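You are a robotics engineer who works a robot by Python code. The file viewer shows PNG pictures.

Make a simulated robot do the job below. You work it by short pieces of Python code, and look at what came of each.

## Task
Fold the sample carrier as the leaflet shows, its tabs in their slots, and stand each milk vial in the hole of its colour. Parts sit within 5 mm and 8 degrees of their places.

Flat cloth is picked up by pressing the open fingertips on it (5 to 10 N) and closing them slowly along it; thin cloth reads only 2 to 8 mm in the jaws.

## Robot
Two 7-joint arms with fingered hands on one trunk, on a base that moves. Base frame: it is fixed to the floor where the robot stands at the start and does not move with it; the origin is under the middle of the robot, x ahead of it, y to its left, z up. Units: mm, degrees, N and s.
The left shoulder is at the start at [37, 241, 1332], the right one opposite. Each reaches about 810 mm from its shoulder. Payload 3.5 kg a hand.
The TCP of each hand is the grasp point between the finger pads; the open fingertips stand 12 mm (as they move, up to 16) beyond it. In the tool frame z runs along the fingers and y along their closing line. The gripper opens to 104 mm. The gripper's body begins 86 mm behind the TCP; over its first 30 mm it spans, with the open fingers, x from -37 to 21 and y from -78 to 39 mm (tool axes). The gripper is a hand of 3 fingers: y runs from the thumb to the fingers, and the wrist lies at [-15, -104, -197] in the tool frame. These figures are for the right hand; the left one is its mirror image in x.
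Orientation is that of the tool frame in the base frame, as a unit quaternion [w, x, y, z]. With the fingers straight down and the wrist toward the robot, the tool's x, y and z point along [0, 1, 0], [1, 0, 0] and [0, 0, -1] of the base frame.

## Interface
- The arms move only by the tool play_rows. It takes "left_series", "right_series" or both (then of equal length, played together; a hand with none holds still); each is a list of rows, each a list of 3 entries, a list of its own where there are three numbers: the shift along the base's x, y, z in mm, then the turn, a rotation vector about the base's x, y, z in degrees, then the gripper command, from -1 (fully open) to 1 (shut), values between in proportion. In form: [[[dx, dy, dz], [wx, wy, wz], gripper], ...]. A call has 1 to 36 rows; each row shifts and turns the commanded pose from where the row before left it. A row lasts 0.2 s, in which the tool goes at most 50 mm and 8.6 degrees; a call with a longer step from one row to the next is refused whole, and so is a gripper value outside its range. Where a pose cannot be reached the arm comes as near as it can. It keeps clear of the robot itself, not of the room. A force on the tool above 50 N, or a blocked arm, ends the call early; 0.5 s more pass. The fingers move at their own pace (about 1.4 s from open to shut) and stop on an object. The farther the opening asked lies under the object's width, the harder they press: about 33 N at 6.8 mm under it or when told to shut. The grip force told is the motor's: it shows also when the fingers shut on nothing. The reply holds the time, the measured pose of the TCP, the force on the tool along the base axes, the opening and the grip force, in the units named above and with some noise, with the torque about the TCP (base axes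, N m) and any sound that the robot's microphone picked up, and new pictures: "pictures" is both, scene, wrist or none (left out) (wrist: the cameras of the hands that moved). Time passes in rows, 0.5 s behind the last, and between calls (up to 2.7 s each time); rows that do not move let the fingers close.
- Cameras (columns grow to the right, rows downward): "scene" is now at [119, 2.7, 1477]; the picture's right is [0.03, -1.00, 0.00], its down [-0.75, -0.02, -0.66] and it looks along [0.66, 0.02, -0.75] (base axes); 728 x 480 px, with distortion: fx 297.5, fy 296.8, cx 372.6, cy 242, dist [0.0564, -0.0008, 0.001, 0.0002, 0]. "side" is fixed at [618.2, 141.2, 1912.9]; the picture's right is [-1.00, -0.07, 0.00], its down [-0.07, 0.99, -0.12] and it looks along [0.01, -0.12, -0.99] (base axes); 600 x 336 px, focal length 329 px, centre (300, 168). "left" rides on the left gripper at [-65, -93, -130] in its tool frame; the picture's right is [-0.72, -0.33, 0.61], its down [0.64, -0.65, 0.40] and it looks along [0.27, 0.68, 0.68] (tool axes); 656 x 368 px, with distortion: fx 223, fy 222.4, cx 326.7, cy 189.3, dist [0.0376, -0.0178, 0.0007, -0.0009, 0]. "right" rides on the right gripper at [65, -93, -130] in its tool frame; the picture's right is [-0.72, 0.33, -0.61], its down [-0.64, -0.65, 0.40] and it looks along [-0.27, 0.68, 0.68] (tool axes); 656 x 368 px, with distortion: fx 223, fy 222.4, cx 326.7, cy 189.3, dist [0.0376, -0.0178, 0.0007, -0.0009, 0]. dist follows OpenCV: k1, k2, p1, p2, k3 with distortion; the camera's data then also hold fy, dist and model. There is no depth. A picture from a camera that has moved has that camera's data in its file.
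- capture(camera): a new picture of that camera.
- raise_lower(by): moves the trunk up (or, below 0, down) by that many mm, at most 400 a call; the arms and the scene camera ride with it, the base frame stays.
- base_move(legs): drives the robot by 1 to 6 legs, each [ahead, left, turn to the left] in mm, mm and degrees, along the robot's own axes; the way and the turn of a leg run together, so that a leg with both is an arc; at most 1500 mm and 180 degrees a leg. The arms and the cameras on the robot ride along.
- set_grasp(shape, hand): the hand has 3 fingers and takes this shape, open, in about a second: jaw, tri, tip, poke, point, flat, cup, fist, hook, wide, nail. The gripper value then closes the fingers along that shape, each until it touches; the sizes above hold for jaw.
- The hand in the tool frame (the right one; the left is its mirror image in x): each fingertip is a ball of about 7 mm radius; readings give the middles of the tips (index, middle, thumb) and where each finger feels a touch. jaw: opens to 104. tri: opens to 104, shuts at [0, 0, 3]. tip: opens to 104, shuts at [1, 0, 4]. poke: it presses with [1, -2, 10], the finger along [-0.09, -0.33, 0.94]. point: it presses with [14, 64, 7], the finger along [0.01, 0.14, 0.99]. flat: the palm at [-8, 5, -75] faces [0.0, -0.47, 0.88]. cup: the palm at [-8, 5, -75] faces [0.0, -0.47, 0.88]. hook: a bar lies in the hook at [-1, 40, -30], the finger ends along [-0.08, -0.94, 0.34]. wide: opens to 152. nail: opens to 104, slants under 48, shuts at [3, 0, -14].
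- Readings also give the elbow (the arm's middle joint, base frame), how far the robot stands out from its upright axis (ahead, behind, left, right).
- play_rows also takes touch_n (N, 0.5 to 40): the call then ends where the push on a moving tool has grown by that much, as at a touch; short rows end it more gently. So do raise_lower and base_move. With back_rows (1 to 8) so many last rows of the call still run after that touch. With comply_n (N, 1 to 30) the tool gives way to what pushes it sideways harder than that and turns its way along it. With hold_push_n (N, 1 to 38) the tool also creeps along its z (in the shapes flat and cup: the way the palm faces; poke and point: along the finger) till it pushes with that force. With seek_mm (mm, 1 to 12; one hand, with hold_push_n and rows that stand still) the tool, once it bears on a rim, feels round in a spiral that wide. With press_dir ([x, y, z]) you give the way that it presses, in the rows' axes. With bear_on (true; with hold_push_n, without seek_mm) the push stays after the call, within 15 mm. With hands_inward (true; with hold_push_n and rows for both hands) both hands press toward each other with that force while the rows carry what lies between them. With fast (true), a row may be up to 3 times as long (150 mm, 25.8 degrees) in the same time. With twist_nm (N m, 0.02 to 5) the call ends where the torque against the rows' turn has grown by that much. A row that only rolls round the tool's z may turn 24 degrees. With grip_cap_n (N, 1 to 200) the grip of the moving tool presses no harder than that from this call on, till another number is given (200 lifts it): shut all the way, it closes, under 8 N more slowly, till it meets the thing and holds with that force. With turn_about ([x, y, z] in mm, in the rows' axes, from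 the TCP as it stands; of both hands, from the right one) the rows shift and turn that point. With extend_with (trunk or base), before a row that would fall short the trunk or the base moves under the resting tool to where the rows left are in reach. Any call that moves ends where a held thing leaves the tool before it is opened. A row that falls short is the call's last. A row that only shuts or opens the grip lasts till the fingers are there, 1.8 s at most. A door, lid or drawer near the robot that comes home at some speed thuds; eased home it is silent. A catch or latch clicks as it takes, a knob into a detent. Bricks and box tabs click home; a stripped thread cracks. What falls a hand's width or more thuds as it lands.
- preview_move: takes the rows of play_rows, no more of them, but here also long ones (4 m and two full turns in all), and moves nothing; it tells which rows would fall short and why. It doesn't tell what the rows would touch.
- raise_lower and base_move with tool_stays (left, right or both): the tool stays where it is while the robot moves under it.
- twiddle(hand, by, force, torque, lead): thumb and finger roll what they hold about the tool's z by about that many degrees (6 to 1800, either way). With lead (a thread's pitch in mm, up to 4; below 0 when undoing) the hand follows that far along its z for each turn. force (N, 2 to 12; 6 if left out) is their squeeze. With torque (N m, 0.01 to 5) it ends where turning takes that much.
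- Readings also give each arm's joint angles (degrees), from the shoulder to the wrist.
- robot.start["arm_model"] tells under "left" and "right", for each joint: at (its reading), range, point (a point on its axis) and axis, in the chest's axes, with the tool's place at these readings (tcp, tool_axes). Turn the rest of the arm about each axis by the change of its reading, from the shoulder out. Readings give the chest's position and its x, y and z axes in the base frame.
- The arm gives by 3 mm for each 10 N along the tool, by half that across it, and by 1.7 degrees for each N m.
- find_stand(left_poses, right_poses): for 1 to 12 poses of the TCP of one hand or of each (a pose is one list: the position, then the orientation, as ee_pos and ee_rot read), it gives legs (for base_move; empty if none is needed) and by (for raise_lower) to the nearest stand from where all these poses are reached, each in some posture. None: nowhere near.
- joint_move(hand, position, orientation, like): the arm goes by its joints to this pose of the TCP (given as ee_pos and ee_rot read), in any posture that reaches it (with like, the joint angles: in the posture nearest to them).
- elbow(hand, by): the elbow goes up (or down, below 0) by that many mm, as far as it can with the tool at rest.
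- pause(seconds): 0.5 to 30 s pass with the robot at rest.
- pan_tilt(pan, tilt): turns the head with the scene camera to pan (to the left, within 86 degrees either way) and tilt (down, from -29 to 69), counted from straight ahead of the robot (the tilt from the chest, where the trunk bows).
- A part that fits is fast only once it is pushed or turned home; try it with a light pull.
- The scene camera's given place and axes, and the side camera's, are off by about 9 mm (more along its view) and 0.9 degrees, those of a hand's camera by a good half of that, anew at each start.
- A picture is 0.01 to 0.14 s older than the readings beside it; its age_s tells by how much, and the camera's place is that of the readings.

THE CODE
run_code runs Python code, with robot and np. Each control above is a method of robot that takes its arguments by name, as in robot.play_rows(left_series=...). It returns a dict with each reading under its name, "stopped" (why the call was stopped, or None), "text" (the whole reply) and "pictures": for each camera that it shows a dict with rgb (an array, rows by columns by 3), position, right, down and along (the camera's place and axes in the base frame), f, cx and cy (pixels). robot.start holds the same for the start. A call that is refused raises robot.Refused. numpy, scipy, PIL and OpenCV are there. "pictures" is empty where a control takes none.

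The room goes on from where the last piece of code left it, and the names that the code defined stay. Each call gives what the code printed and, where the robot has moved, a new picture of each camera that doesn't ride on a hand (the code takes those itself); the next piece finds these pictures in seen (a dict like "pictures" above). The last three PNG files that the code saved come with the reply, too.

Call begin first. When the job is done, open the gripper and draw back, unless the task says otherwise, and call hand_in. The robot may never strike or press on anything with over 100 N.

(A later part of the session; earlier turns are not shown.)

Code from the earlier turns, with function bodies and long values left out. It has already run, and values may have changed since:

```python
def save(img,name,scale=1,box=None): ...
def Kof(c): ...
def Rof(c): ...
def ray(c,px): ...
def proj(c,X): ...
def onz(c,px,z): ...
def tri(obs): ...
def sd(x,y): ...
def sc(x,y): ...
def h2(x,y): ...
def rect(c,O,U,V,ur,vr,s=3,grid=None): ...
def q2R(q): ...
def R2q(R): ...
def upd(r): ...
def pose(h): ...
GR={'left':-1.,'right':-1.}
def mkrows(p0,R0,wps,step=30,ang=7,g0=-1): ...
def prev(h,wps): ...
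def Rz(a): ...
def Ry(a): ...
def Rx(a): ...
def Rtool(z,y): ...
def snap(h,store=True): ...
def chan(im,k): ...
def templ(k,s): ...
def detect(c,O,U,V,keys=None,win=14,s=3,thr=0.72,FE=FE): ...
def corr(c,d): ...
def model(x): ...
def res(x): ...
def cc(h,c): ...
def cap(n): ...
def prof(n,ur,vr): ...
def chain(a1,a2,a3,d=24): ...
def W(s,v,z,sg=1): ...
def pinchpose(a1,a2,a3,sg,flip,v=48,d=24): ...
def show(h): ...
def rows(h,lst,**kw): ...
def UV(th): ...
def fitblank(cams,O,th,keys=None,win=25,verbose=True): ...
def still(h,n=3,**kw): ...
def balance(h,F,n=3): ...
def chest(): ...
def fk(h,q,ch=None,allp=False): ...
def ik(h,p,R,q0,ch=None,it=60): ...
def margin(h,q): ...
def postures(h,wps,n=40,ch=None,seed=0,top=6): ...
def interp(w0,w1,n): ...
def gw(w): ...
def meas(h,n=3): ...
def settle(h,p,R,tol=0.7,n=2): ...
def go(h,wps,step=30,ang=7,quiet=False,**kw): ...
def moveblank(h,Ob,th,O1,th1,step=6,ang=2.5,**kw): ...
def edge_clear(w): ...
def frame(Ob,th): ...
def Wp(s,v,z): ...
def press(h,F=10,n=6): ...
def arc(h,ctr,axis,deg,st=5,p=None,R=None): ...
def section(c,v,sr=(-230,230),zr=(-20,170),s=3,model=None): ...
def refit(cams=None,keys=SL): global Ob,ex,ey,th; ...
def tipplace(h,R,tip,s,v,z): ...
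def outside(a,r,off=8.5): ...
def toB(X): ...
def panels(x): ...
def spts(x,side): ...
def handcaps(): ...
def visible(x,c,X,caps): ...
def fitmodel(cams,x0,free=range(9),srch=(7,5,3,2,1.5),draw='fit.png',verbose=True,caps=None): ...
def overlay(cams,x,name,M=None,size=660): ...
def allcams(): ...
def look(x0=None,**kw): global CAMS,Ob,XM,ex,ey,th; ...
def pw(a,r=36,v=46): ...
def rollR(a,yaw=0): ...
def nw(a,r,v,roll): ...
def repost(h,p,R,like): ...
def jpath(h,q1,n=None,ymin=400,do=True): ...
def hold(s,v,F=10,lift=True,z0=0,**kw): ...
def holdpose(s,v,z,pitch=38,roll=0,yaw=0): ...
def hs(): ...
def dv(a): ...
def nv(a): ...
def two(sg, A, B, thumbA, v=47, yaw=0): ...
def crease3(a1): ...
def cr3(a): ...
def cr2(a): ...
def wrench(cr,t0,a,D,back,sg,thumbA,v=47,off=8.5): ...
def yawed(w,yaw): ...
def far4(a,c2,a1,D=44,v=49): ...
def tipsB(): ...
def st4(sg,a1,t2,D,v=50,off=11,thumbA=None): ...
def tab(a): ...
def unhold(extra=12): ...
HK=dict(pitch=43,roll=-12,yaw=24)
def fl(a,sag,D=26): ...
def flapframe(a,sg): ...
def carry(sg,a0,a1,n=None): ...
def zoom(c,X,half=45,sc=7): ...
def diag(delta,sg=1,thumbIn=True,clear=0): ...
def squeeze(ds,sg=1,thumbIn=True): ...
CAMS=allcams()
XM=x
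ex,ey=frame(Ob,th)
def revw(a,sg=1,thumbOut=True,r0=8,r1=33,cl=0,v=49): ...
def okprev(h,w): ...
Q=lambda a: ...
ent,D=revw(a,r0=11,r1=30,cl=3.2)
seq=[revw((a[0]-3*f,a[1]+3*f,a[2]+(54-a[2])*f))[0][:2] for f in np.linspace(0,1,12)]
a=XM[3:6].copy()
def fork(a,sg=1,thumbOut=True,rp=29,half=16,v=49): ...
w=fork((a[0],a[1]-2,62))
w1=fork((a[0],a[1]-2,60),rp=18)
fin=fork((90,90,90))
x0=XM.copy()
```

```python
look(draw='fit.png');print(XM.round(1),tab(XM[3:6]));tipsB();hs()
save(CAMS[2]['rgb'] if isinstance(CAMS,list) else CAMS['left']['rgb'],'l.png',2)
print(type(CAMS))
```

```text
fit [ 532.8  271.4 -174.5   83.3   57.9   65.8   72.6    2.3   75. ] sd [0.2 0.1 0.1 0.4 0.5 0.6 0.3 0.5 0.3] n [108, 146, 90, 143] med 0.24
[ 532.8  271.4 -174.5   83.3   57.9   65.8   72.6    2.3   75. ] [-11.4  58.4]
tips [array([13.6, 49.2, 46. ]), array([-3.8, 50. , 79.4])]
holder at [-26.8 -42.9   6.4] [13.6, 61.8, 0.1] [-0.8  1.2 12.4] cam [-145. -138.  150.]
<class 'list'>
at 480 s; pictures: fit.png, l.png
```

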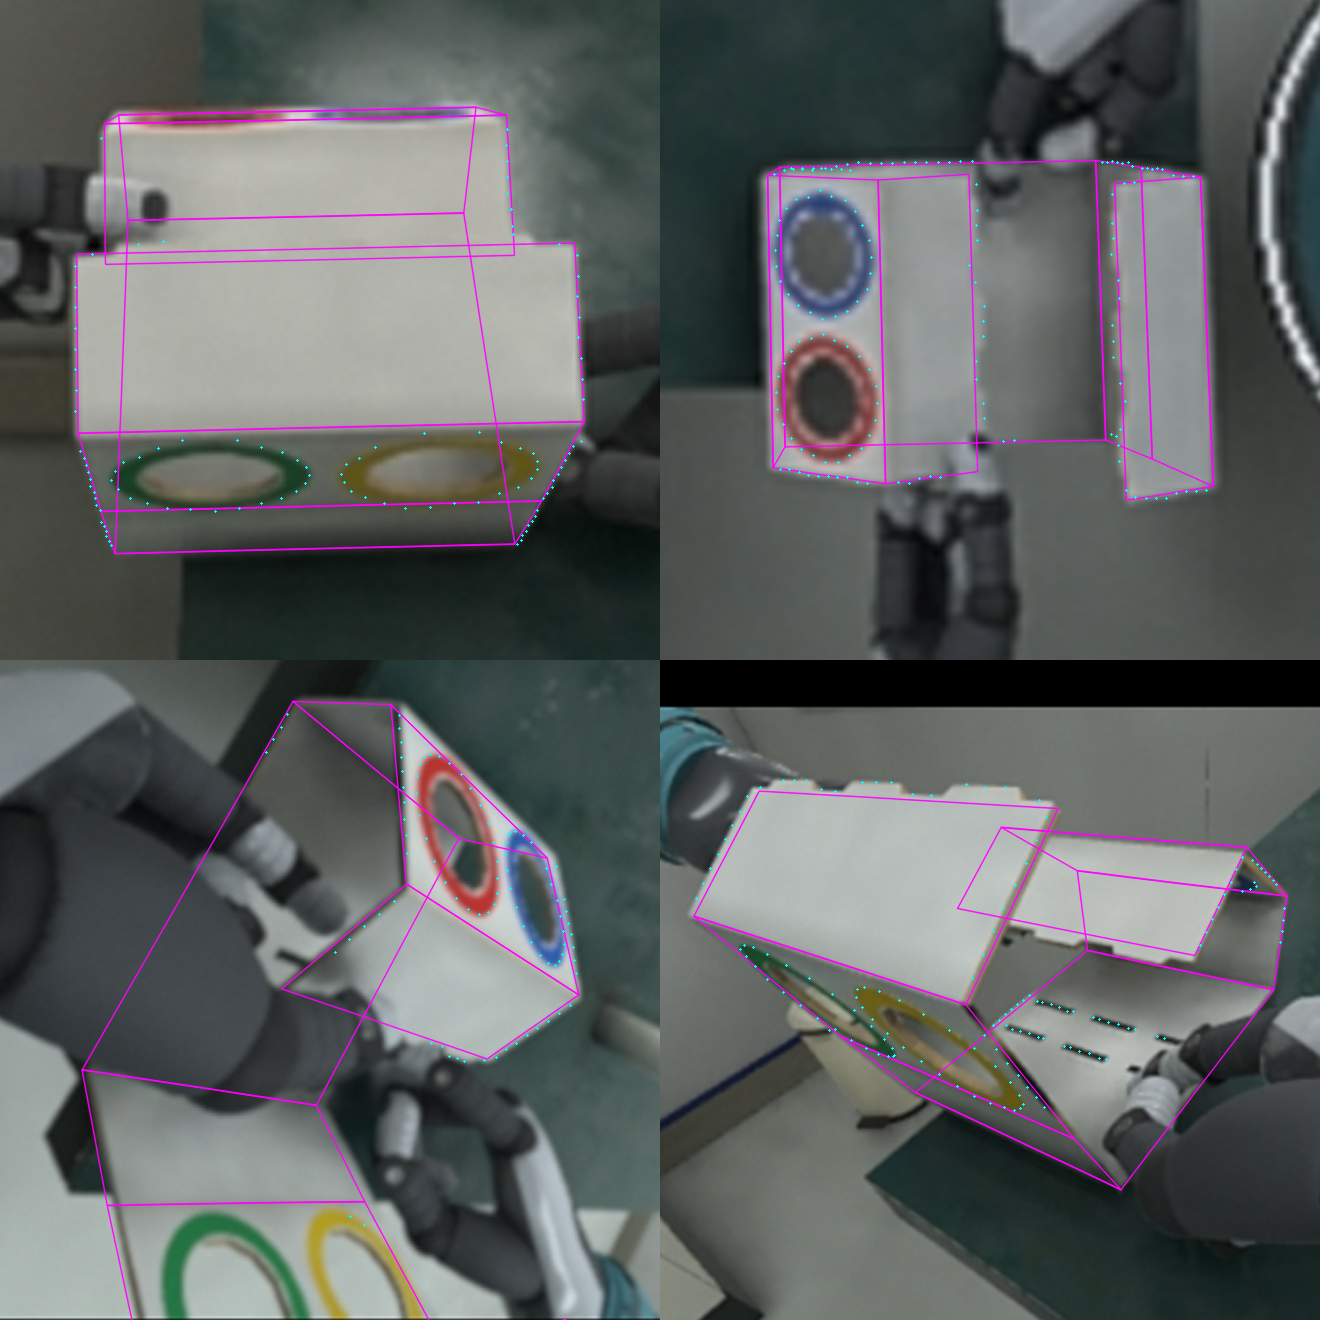

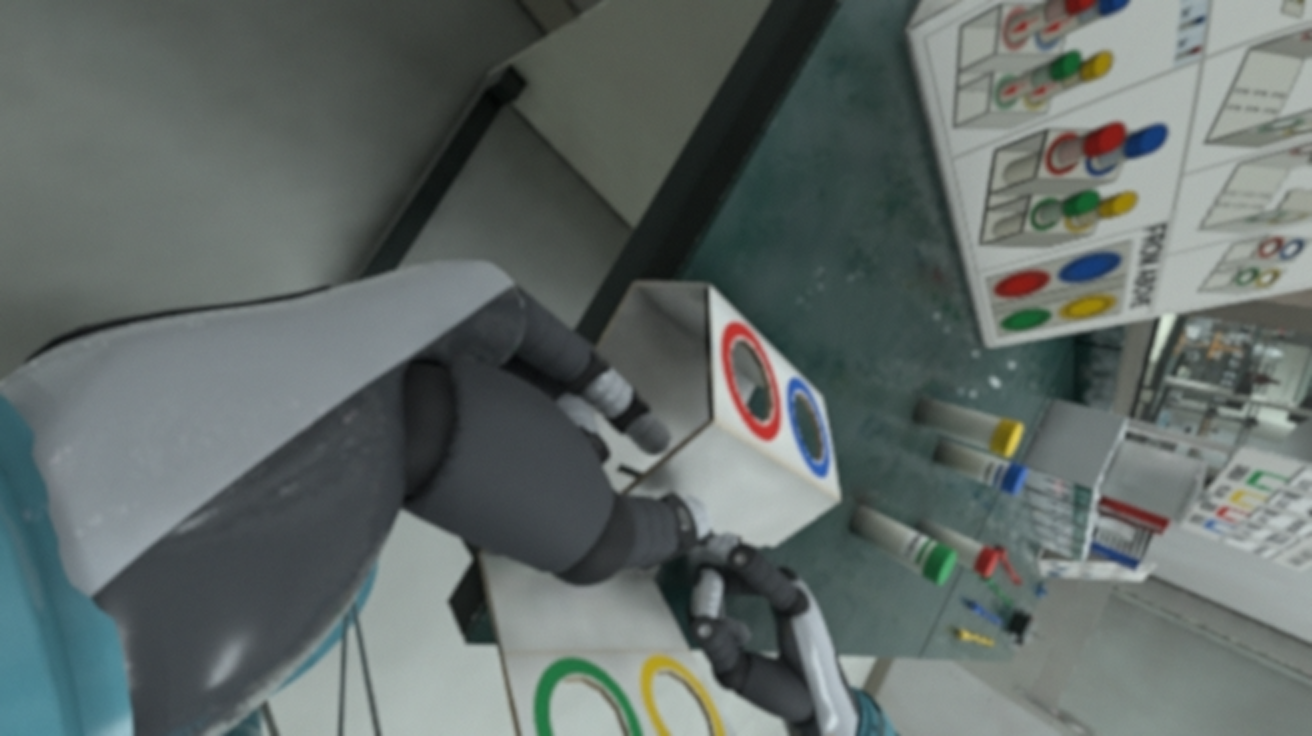

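```python
w=fork(XM[3:6]);print(w[0].round(1),w[2],GR['left'])
assert okprev('left',[w[:2]])
go('left',[w[:2]],step=5);tipsB()
rows('left',[[[0,0,0],[0,0,0],1]]*3,grip_cap_n=12);tipsB()
look(draw='fit.png');print(XM.round(1),tab(XM[3:6]));hs()
for t in [(88,80,97),(90,82,95),(88,84,92),(90,80,99),(90,90,90)]: print(t,sum(t),tab(t))
```

```text
[532.1 324.  919.4] 0.6788461538461548 0.5769230769230769
left t 480.5 p [531.3 323.1 919.8] F [ 0.3 -1.2 -0.4] T [0.02, 0.0, -0.01] w 20.3 gf 0.0 J [ 70  51 -68 115 -96  38 -50] elb [272 727 997] stop None
tips [array([11.8, 47.5, 50.2]), array([-5.6, 48.3, 83.6])]
left t 482.2 p [532.4 323.1 918.9] F [ 1.7 -1.7 -0.8] T [-0.04, 0.01, -0.03] w 0.0 gf 12.3 J [ 70  51 -68 114 -96  38 -50] elb [274 727 998] stop None
tips [array([ 9.4, 47.2, 61.8]), array([ 2.2, 47.9, 71.4])]
fit [ 532.8  271.7 -174.4   83.1   56.9   65.3   72.6    2.2   74.4] sd [0.3 0.1 0.1 0.4 0.5 0.6 0.4 0.5 0.2] n [108, 147, 104, 143] med 0.25
[ 532.8  271.7 -174.4   83.1   56.9   65.3   72.6    2.2   74.4] [-11.1  60.6]
holder at [-26.3 -43.    6.8] [13.9, 62.5, -0.1] [-1.  -0.7 12.2] cam [-145. -138.  150.]
(88, 80, 97) 265 [10.8  9.2]
(90, 82, 95) 267 [10.1  5.1]
(88, 84, 92) 264 [9.3 5.3]
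(90, 80, 99) 269 [12.1  7.1]
(90, 90, 90) 270 [12. -3.]
at 482 s; pictures: scene, side, fit.png
```

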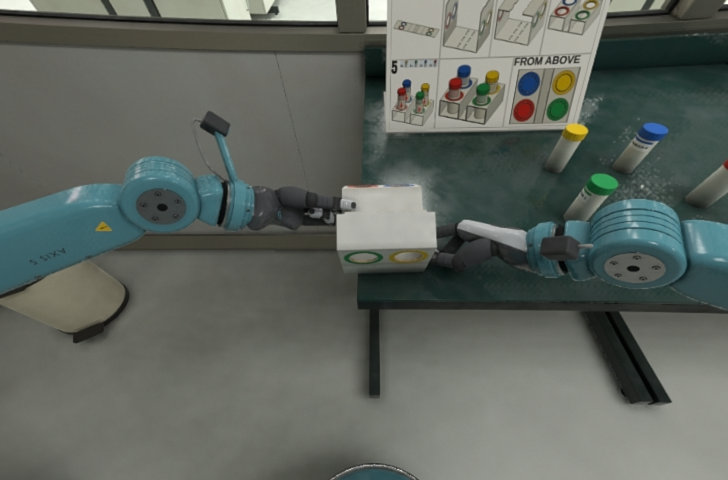

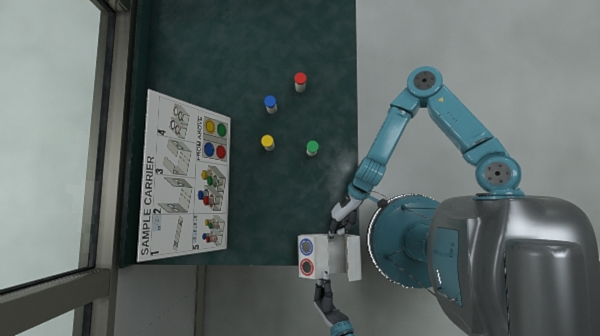

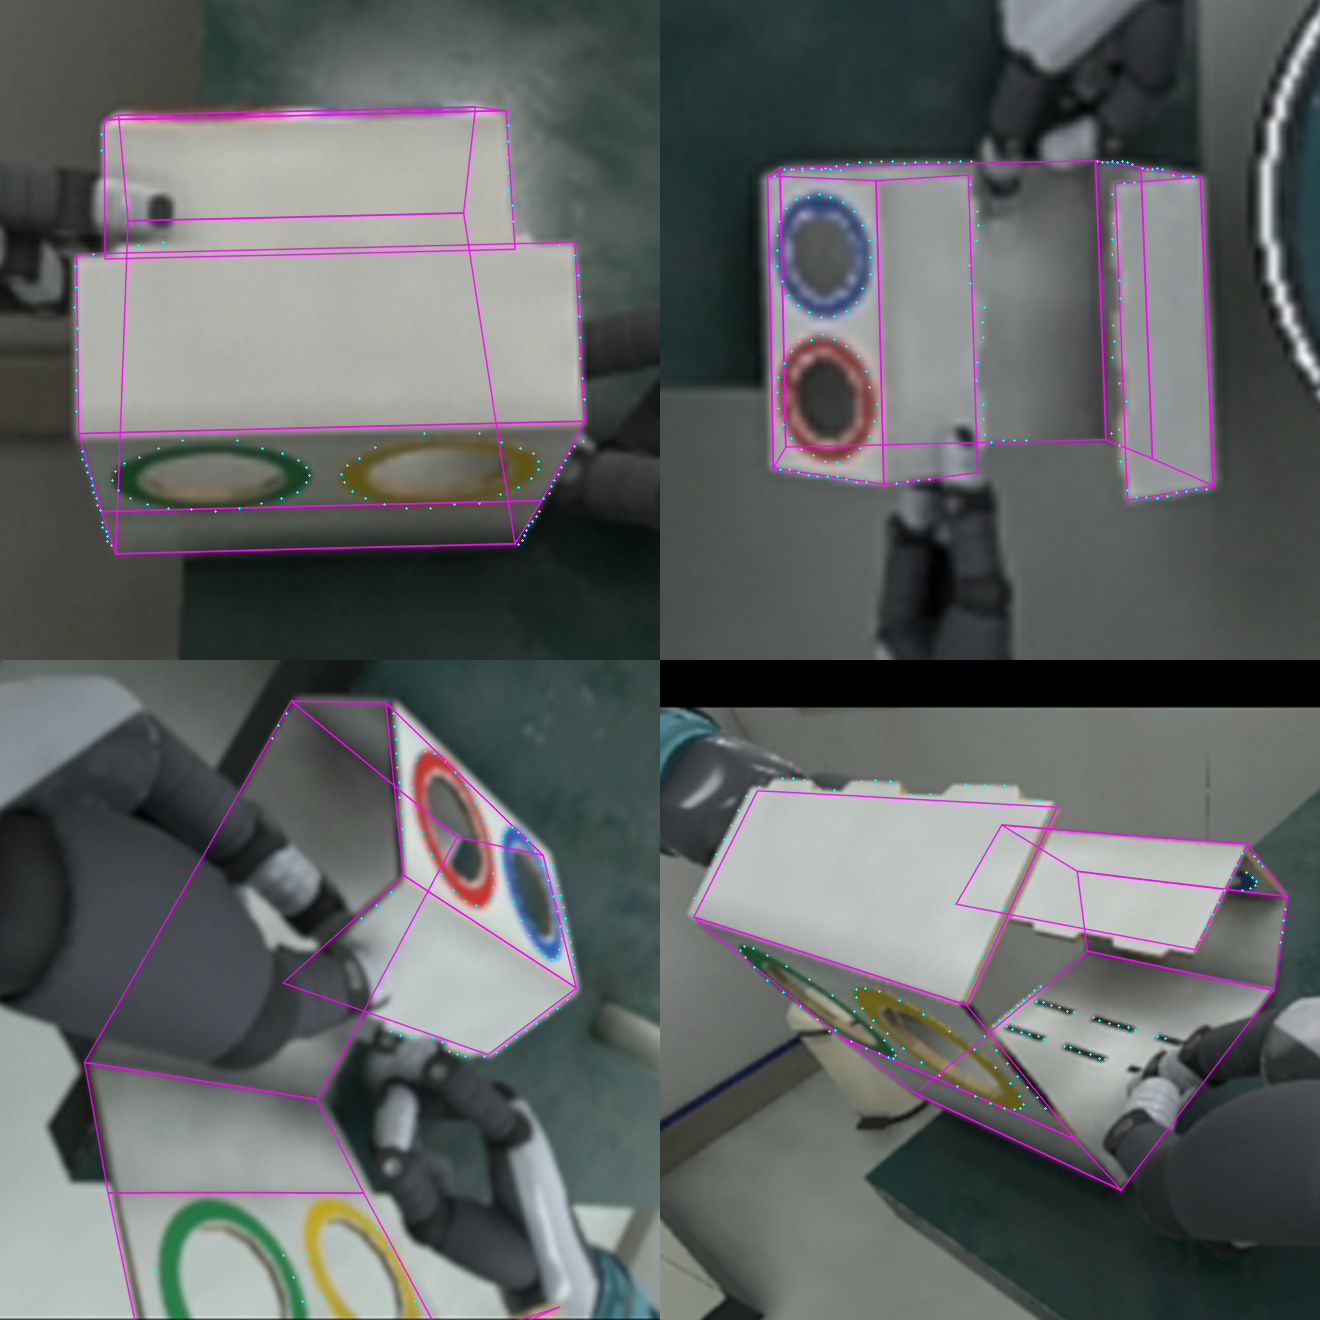

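```python
w=carry(1,XM[3:6],(88,80,97))
assert okprev('left',w)
go('left',w,step=5,ang=3,touch_n=8);tipsB();hs()
look(np.r_[XM[:3],88,80,92,XM[6:]],srch=(10,7,4,3,2,2),draw='fit.png') if False else None
import inspect
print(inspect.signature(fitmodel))
```

```text
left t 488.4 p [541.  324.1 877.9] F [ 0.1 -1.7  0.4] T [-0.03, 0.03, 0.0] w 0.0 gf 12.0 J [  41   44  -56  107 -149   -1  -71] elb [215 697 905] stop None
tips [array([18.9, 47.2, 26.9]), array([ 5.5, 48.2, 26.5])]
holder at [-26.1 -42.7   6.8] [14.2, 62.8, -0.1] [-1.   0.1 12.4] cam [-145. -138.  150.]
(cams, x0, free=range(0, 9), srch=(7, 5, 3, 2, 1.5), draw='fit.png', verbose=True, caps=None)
at 488 s; pictures: scene, side
```

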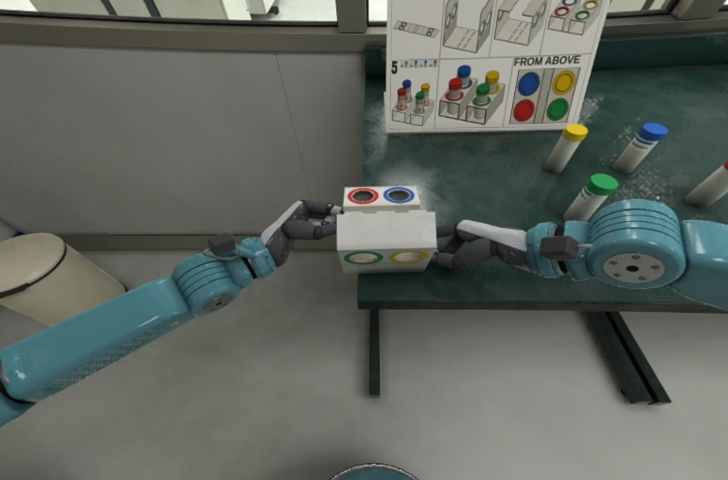

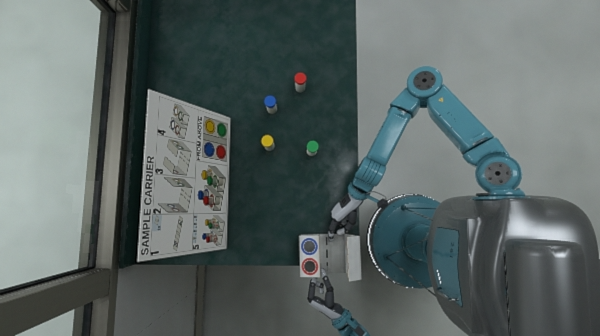

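```python
look(np.r_[XM[:3],87,80,95,XM[6:]],draw='fit.png');print(XM.round(1),sum(XM[3:6]),tab(XM[3:6]))
save(zoom(CAMS[3],Wp(12,0,10),60,8),'r.png',1)
save(zoom(CAMS[2],Wp(12,30,10),70,7),'l.png',1)
```

```text
fit [ 532.9  271.9 -174.3   88.2   79.3   98.6   72.3    2.5   74.2] sd [0.2 0.1 0.1 0.3 0.4 0.4 0.3 0.4 0.2] n [179, 144, 43, 188] med 0.25
[ 532.9  271.9 -174.3   88.2   79.3   98.6   72.3    2.5   74.2] 266.05731409680124 [11.6  9.7]
at 488 s; pictures: fit.png, r.png, l.png
```

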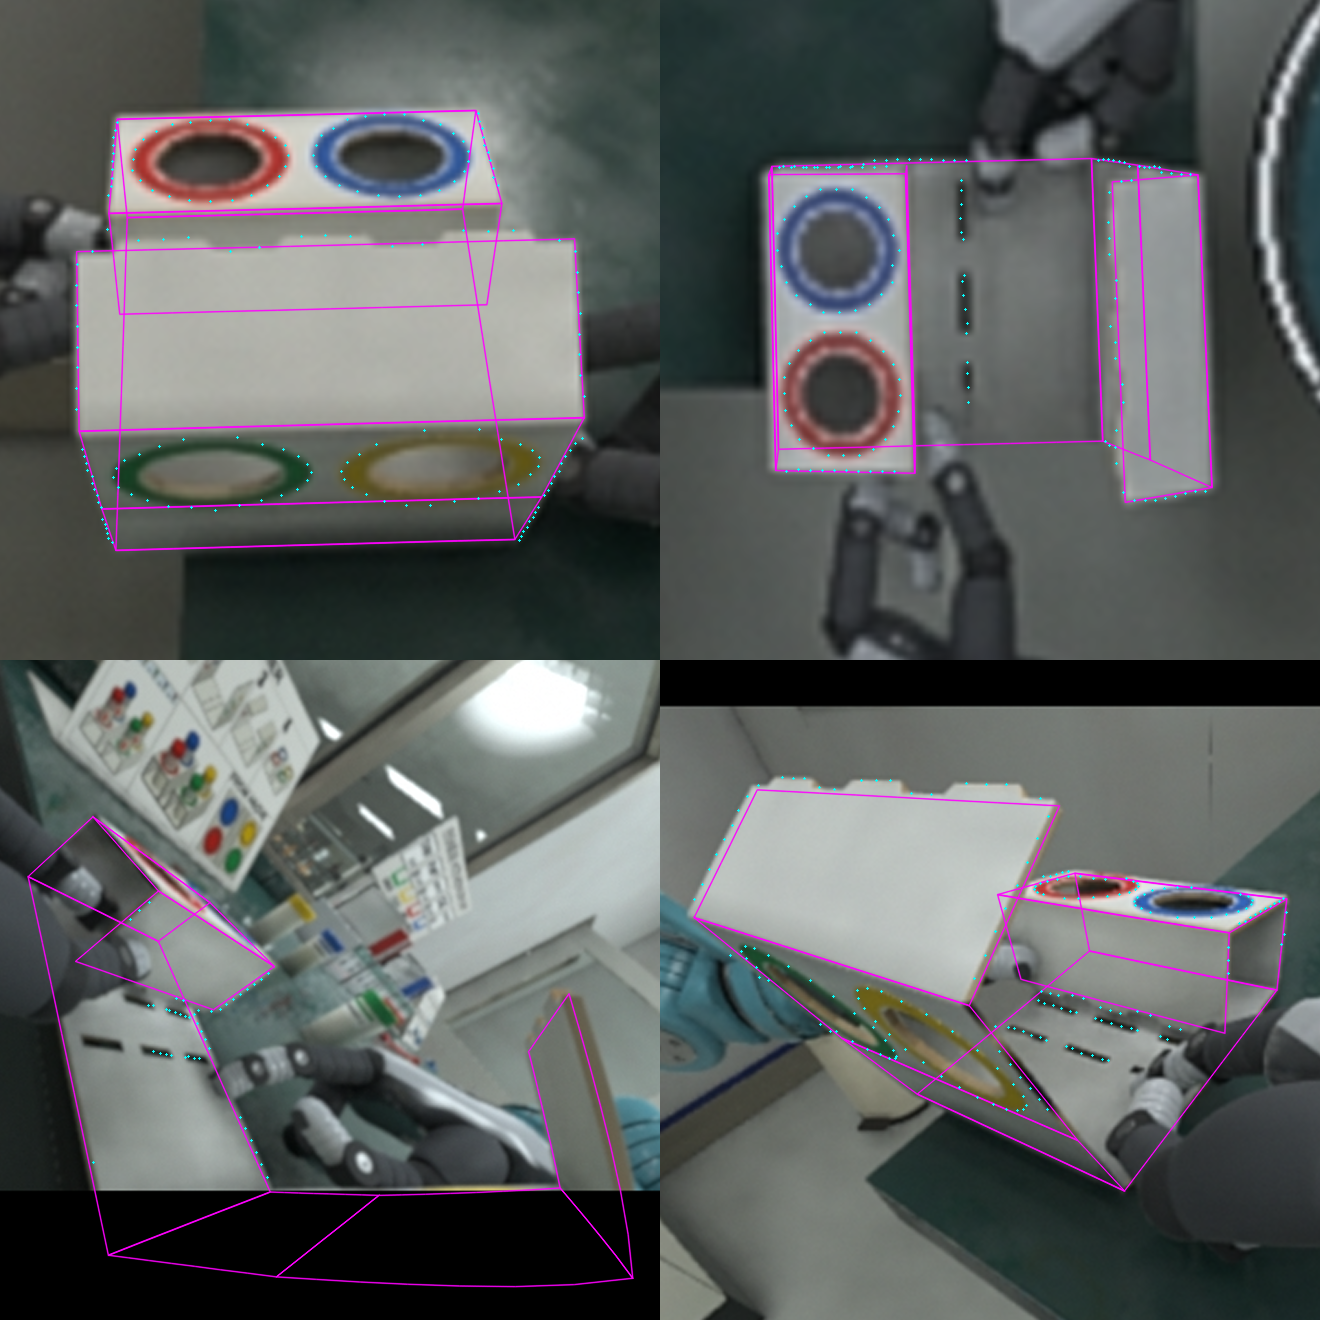

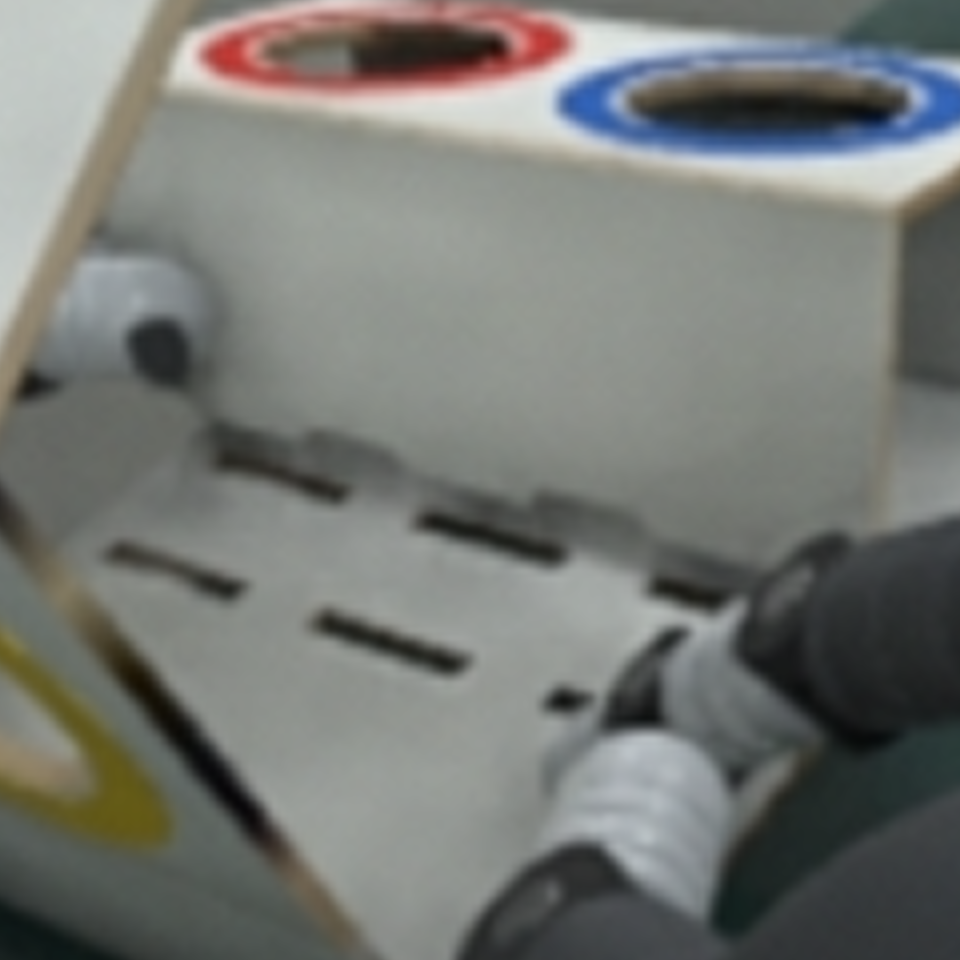

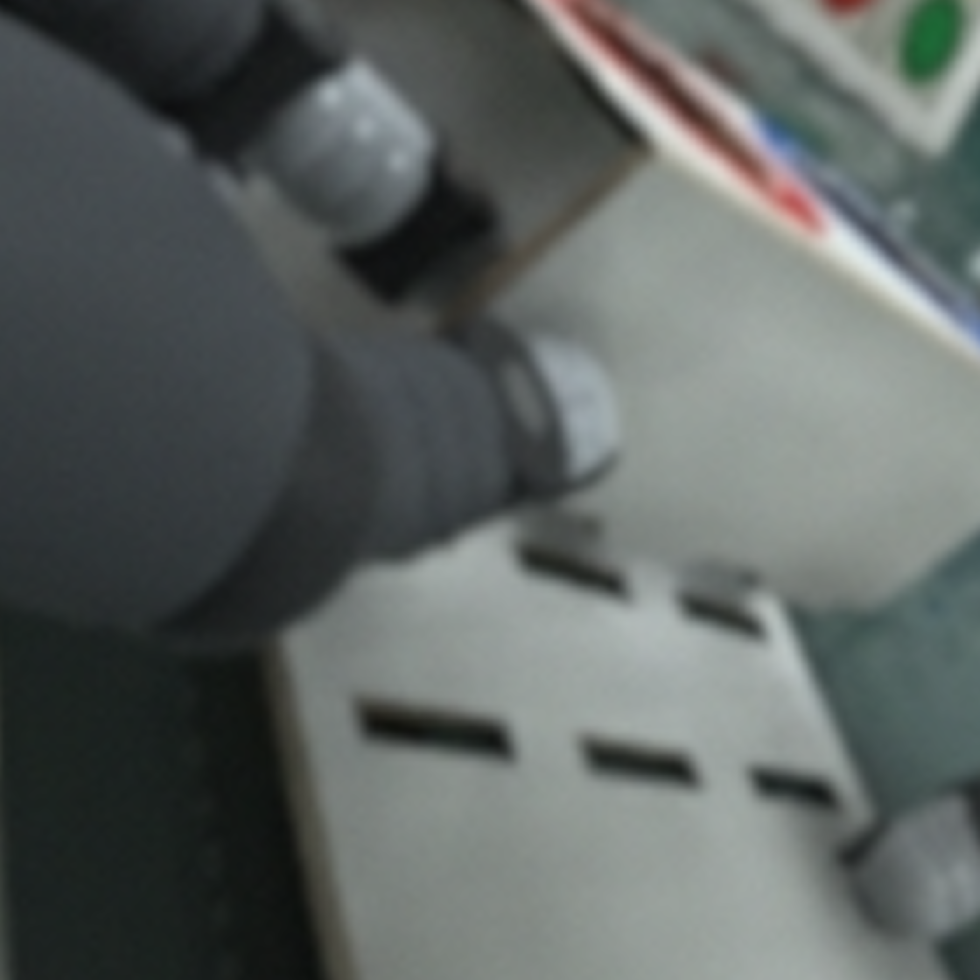

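```python
t=(89.3,85.3,95.0);print(tab(t))
w=carry(1,XM[3:6],t);assert okprev('left',w)
go('left',w,step=3,ang=2,touch_n=5);tipsB()
look(np.r_[XM[:3],t,XM[6:]],draw='fit.png');print(XM.round(1),sum(XM[3:6]),tab(XM[3:6]))
save(zoom(CAMS[3],Wp(12,0,10),60,8),'r.png',1)
save(zoom(CAMS[2],Wp(12,30,10),70,7),'l.png',1)
```

```text
[12.5  2.5]
left t 489.5 p [541.1 324.7 870.9] F [-0.4 -3.8 -0.3] T [0.03, 0.03, -0.01] w 0.0 gf 11.9 J [  40   43  -56  105 -151   -5  -73] elb [212 695 898] stop None
tips [array([19.2, 48.5, 19.8]), array([ 6.4, 48.6, 19. ])]
fit [ 532.8  271.9 -174.3   89.4   85.    96.4   72.6    2.1   74.7] sd [0.2 0.1 0.  0.3 0.4 0.4 0.2 0.4 0.2] n [178, 145, 67, 185] med 0.24
[ 532.8  271.9 -174.3   89.4   85.    96.4   72.6    2.1   74.7] 270.79688966171045 [13.4  2.6]
at 490 s; pictures: scene, side, fit.png, r.png, l.png
```

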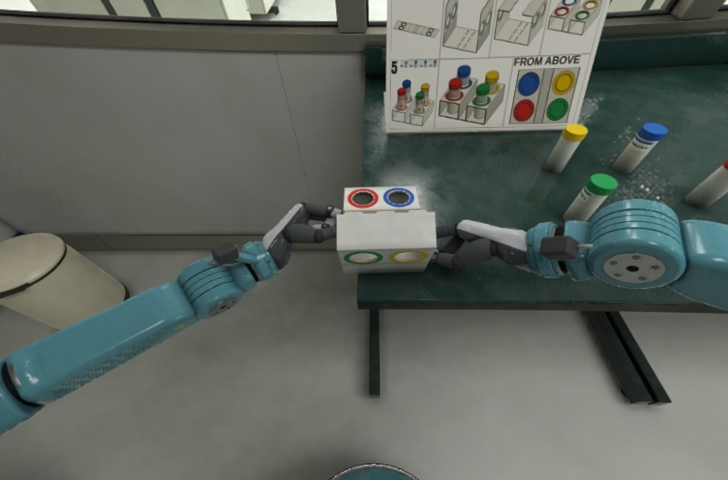

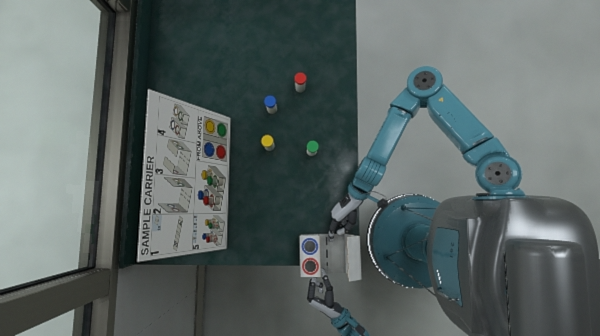

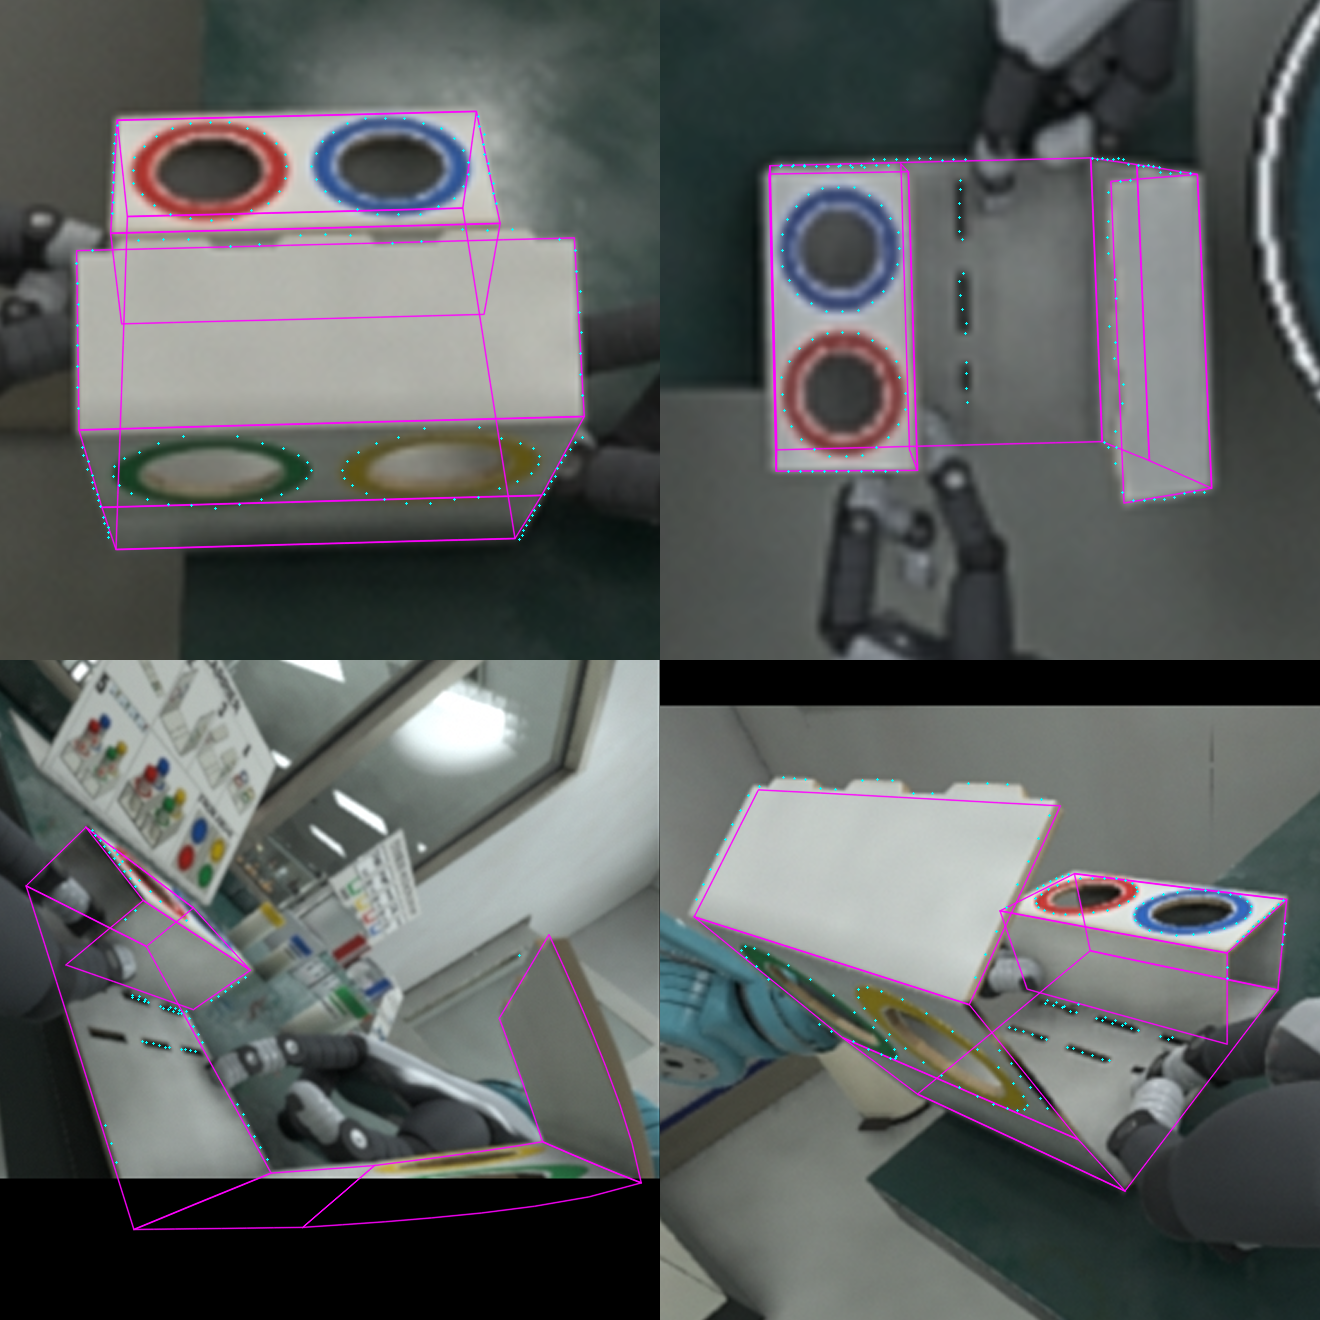

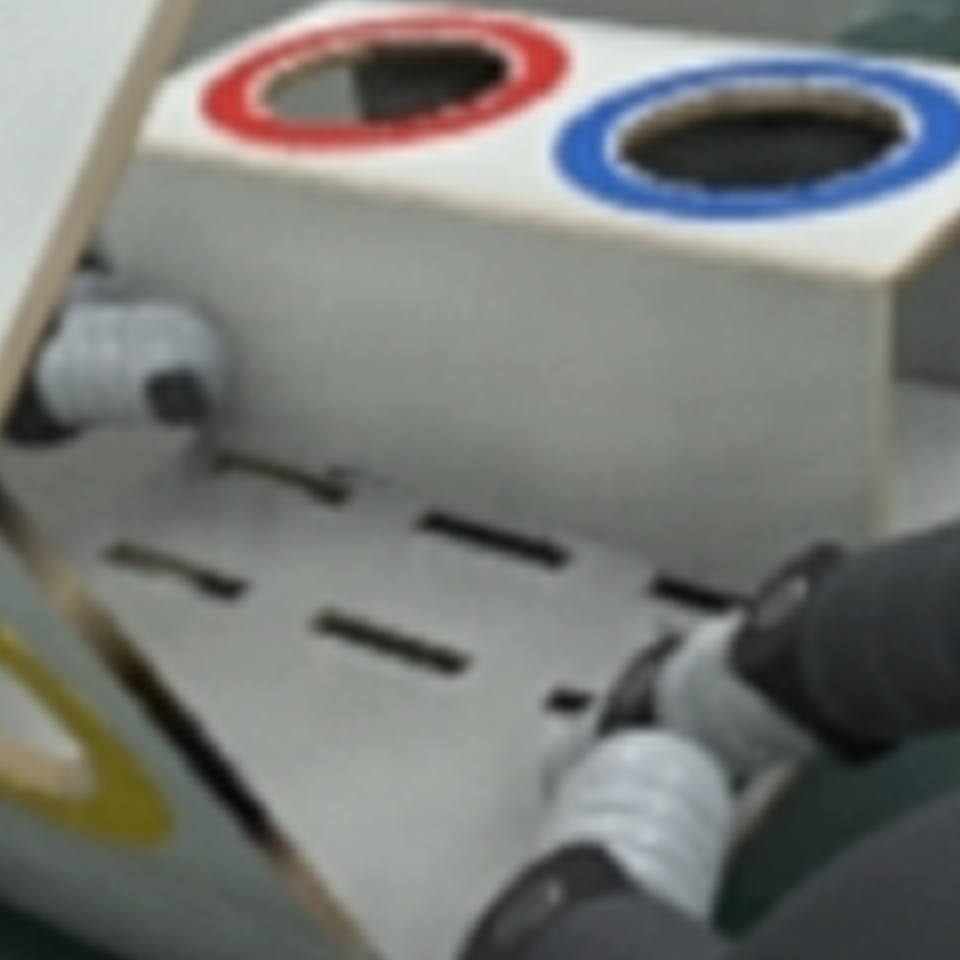

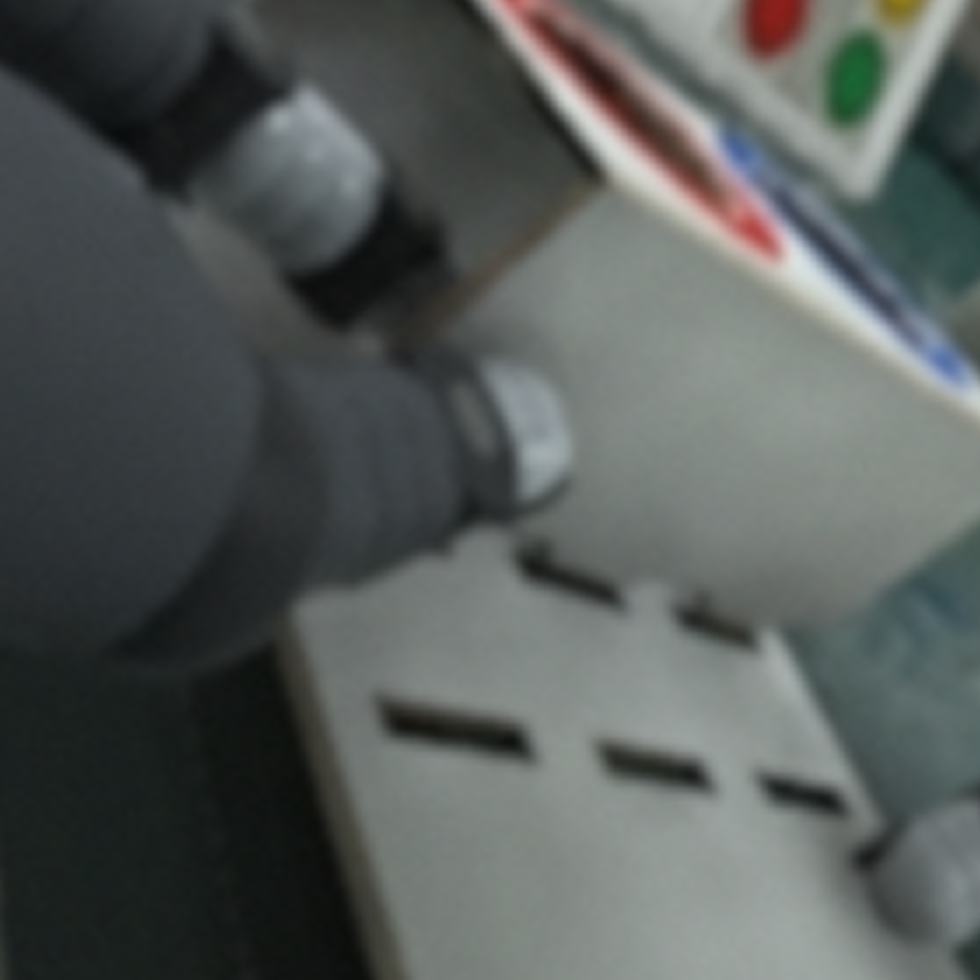

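```python
d=-0.35*ex
L=[[[float(d[0]),float(d[1]),-1],[0,0,0],1]]*2+[[[0,0,-1],[0,0,0],1]]*6
r=rows('left',L,touch_n=5);tipsB()
look(np.r_[XM[:3],90,89,91,XM[6:]],draw='fit.png');print(XM.round(1),sum(XM[3:6]),tab(XM[3:6]))
save(zoom(CAMS[3],Wp(12,0,10),60,8),'r.png',1)
```

```text
>> ['heard: click, click, click']
left t 491.4 p [541.2 324.  866.5] F [-1.7 -3.2  3.7] T [0.02, 0.0, 0.0] w 0.0 gf 12.0 J [  41   43  -58  104 -144   -7  -80] elb [215 695 898] stop None
tips [array([19. , 47.2, 16.1]), array([ 6.6, 47.8, 14.6])]
fit [ 533.1  272.  -174.2   91.4   87.9   93.2   72.3    2.5   74.4] sd [0.2 0.1 0.  0.3 0.4 0.9 0.3 0.4 0.2] n [163, 143, 85, 173] med 0.24
[ 533.1  272.  -174.2   91.4   87.9   93.2   72.3    2.5   74.4] 272.5580281140949 [13.  -2.3]
at 491 s; pictures: scene, side, fit.png, r.png
```

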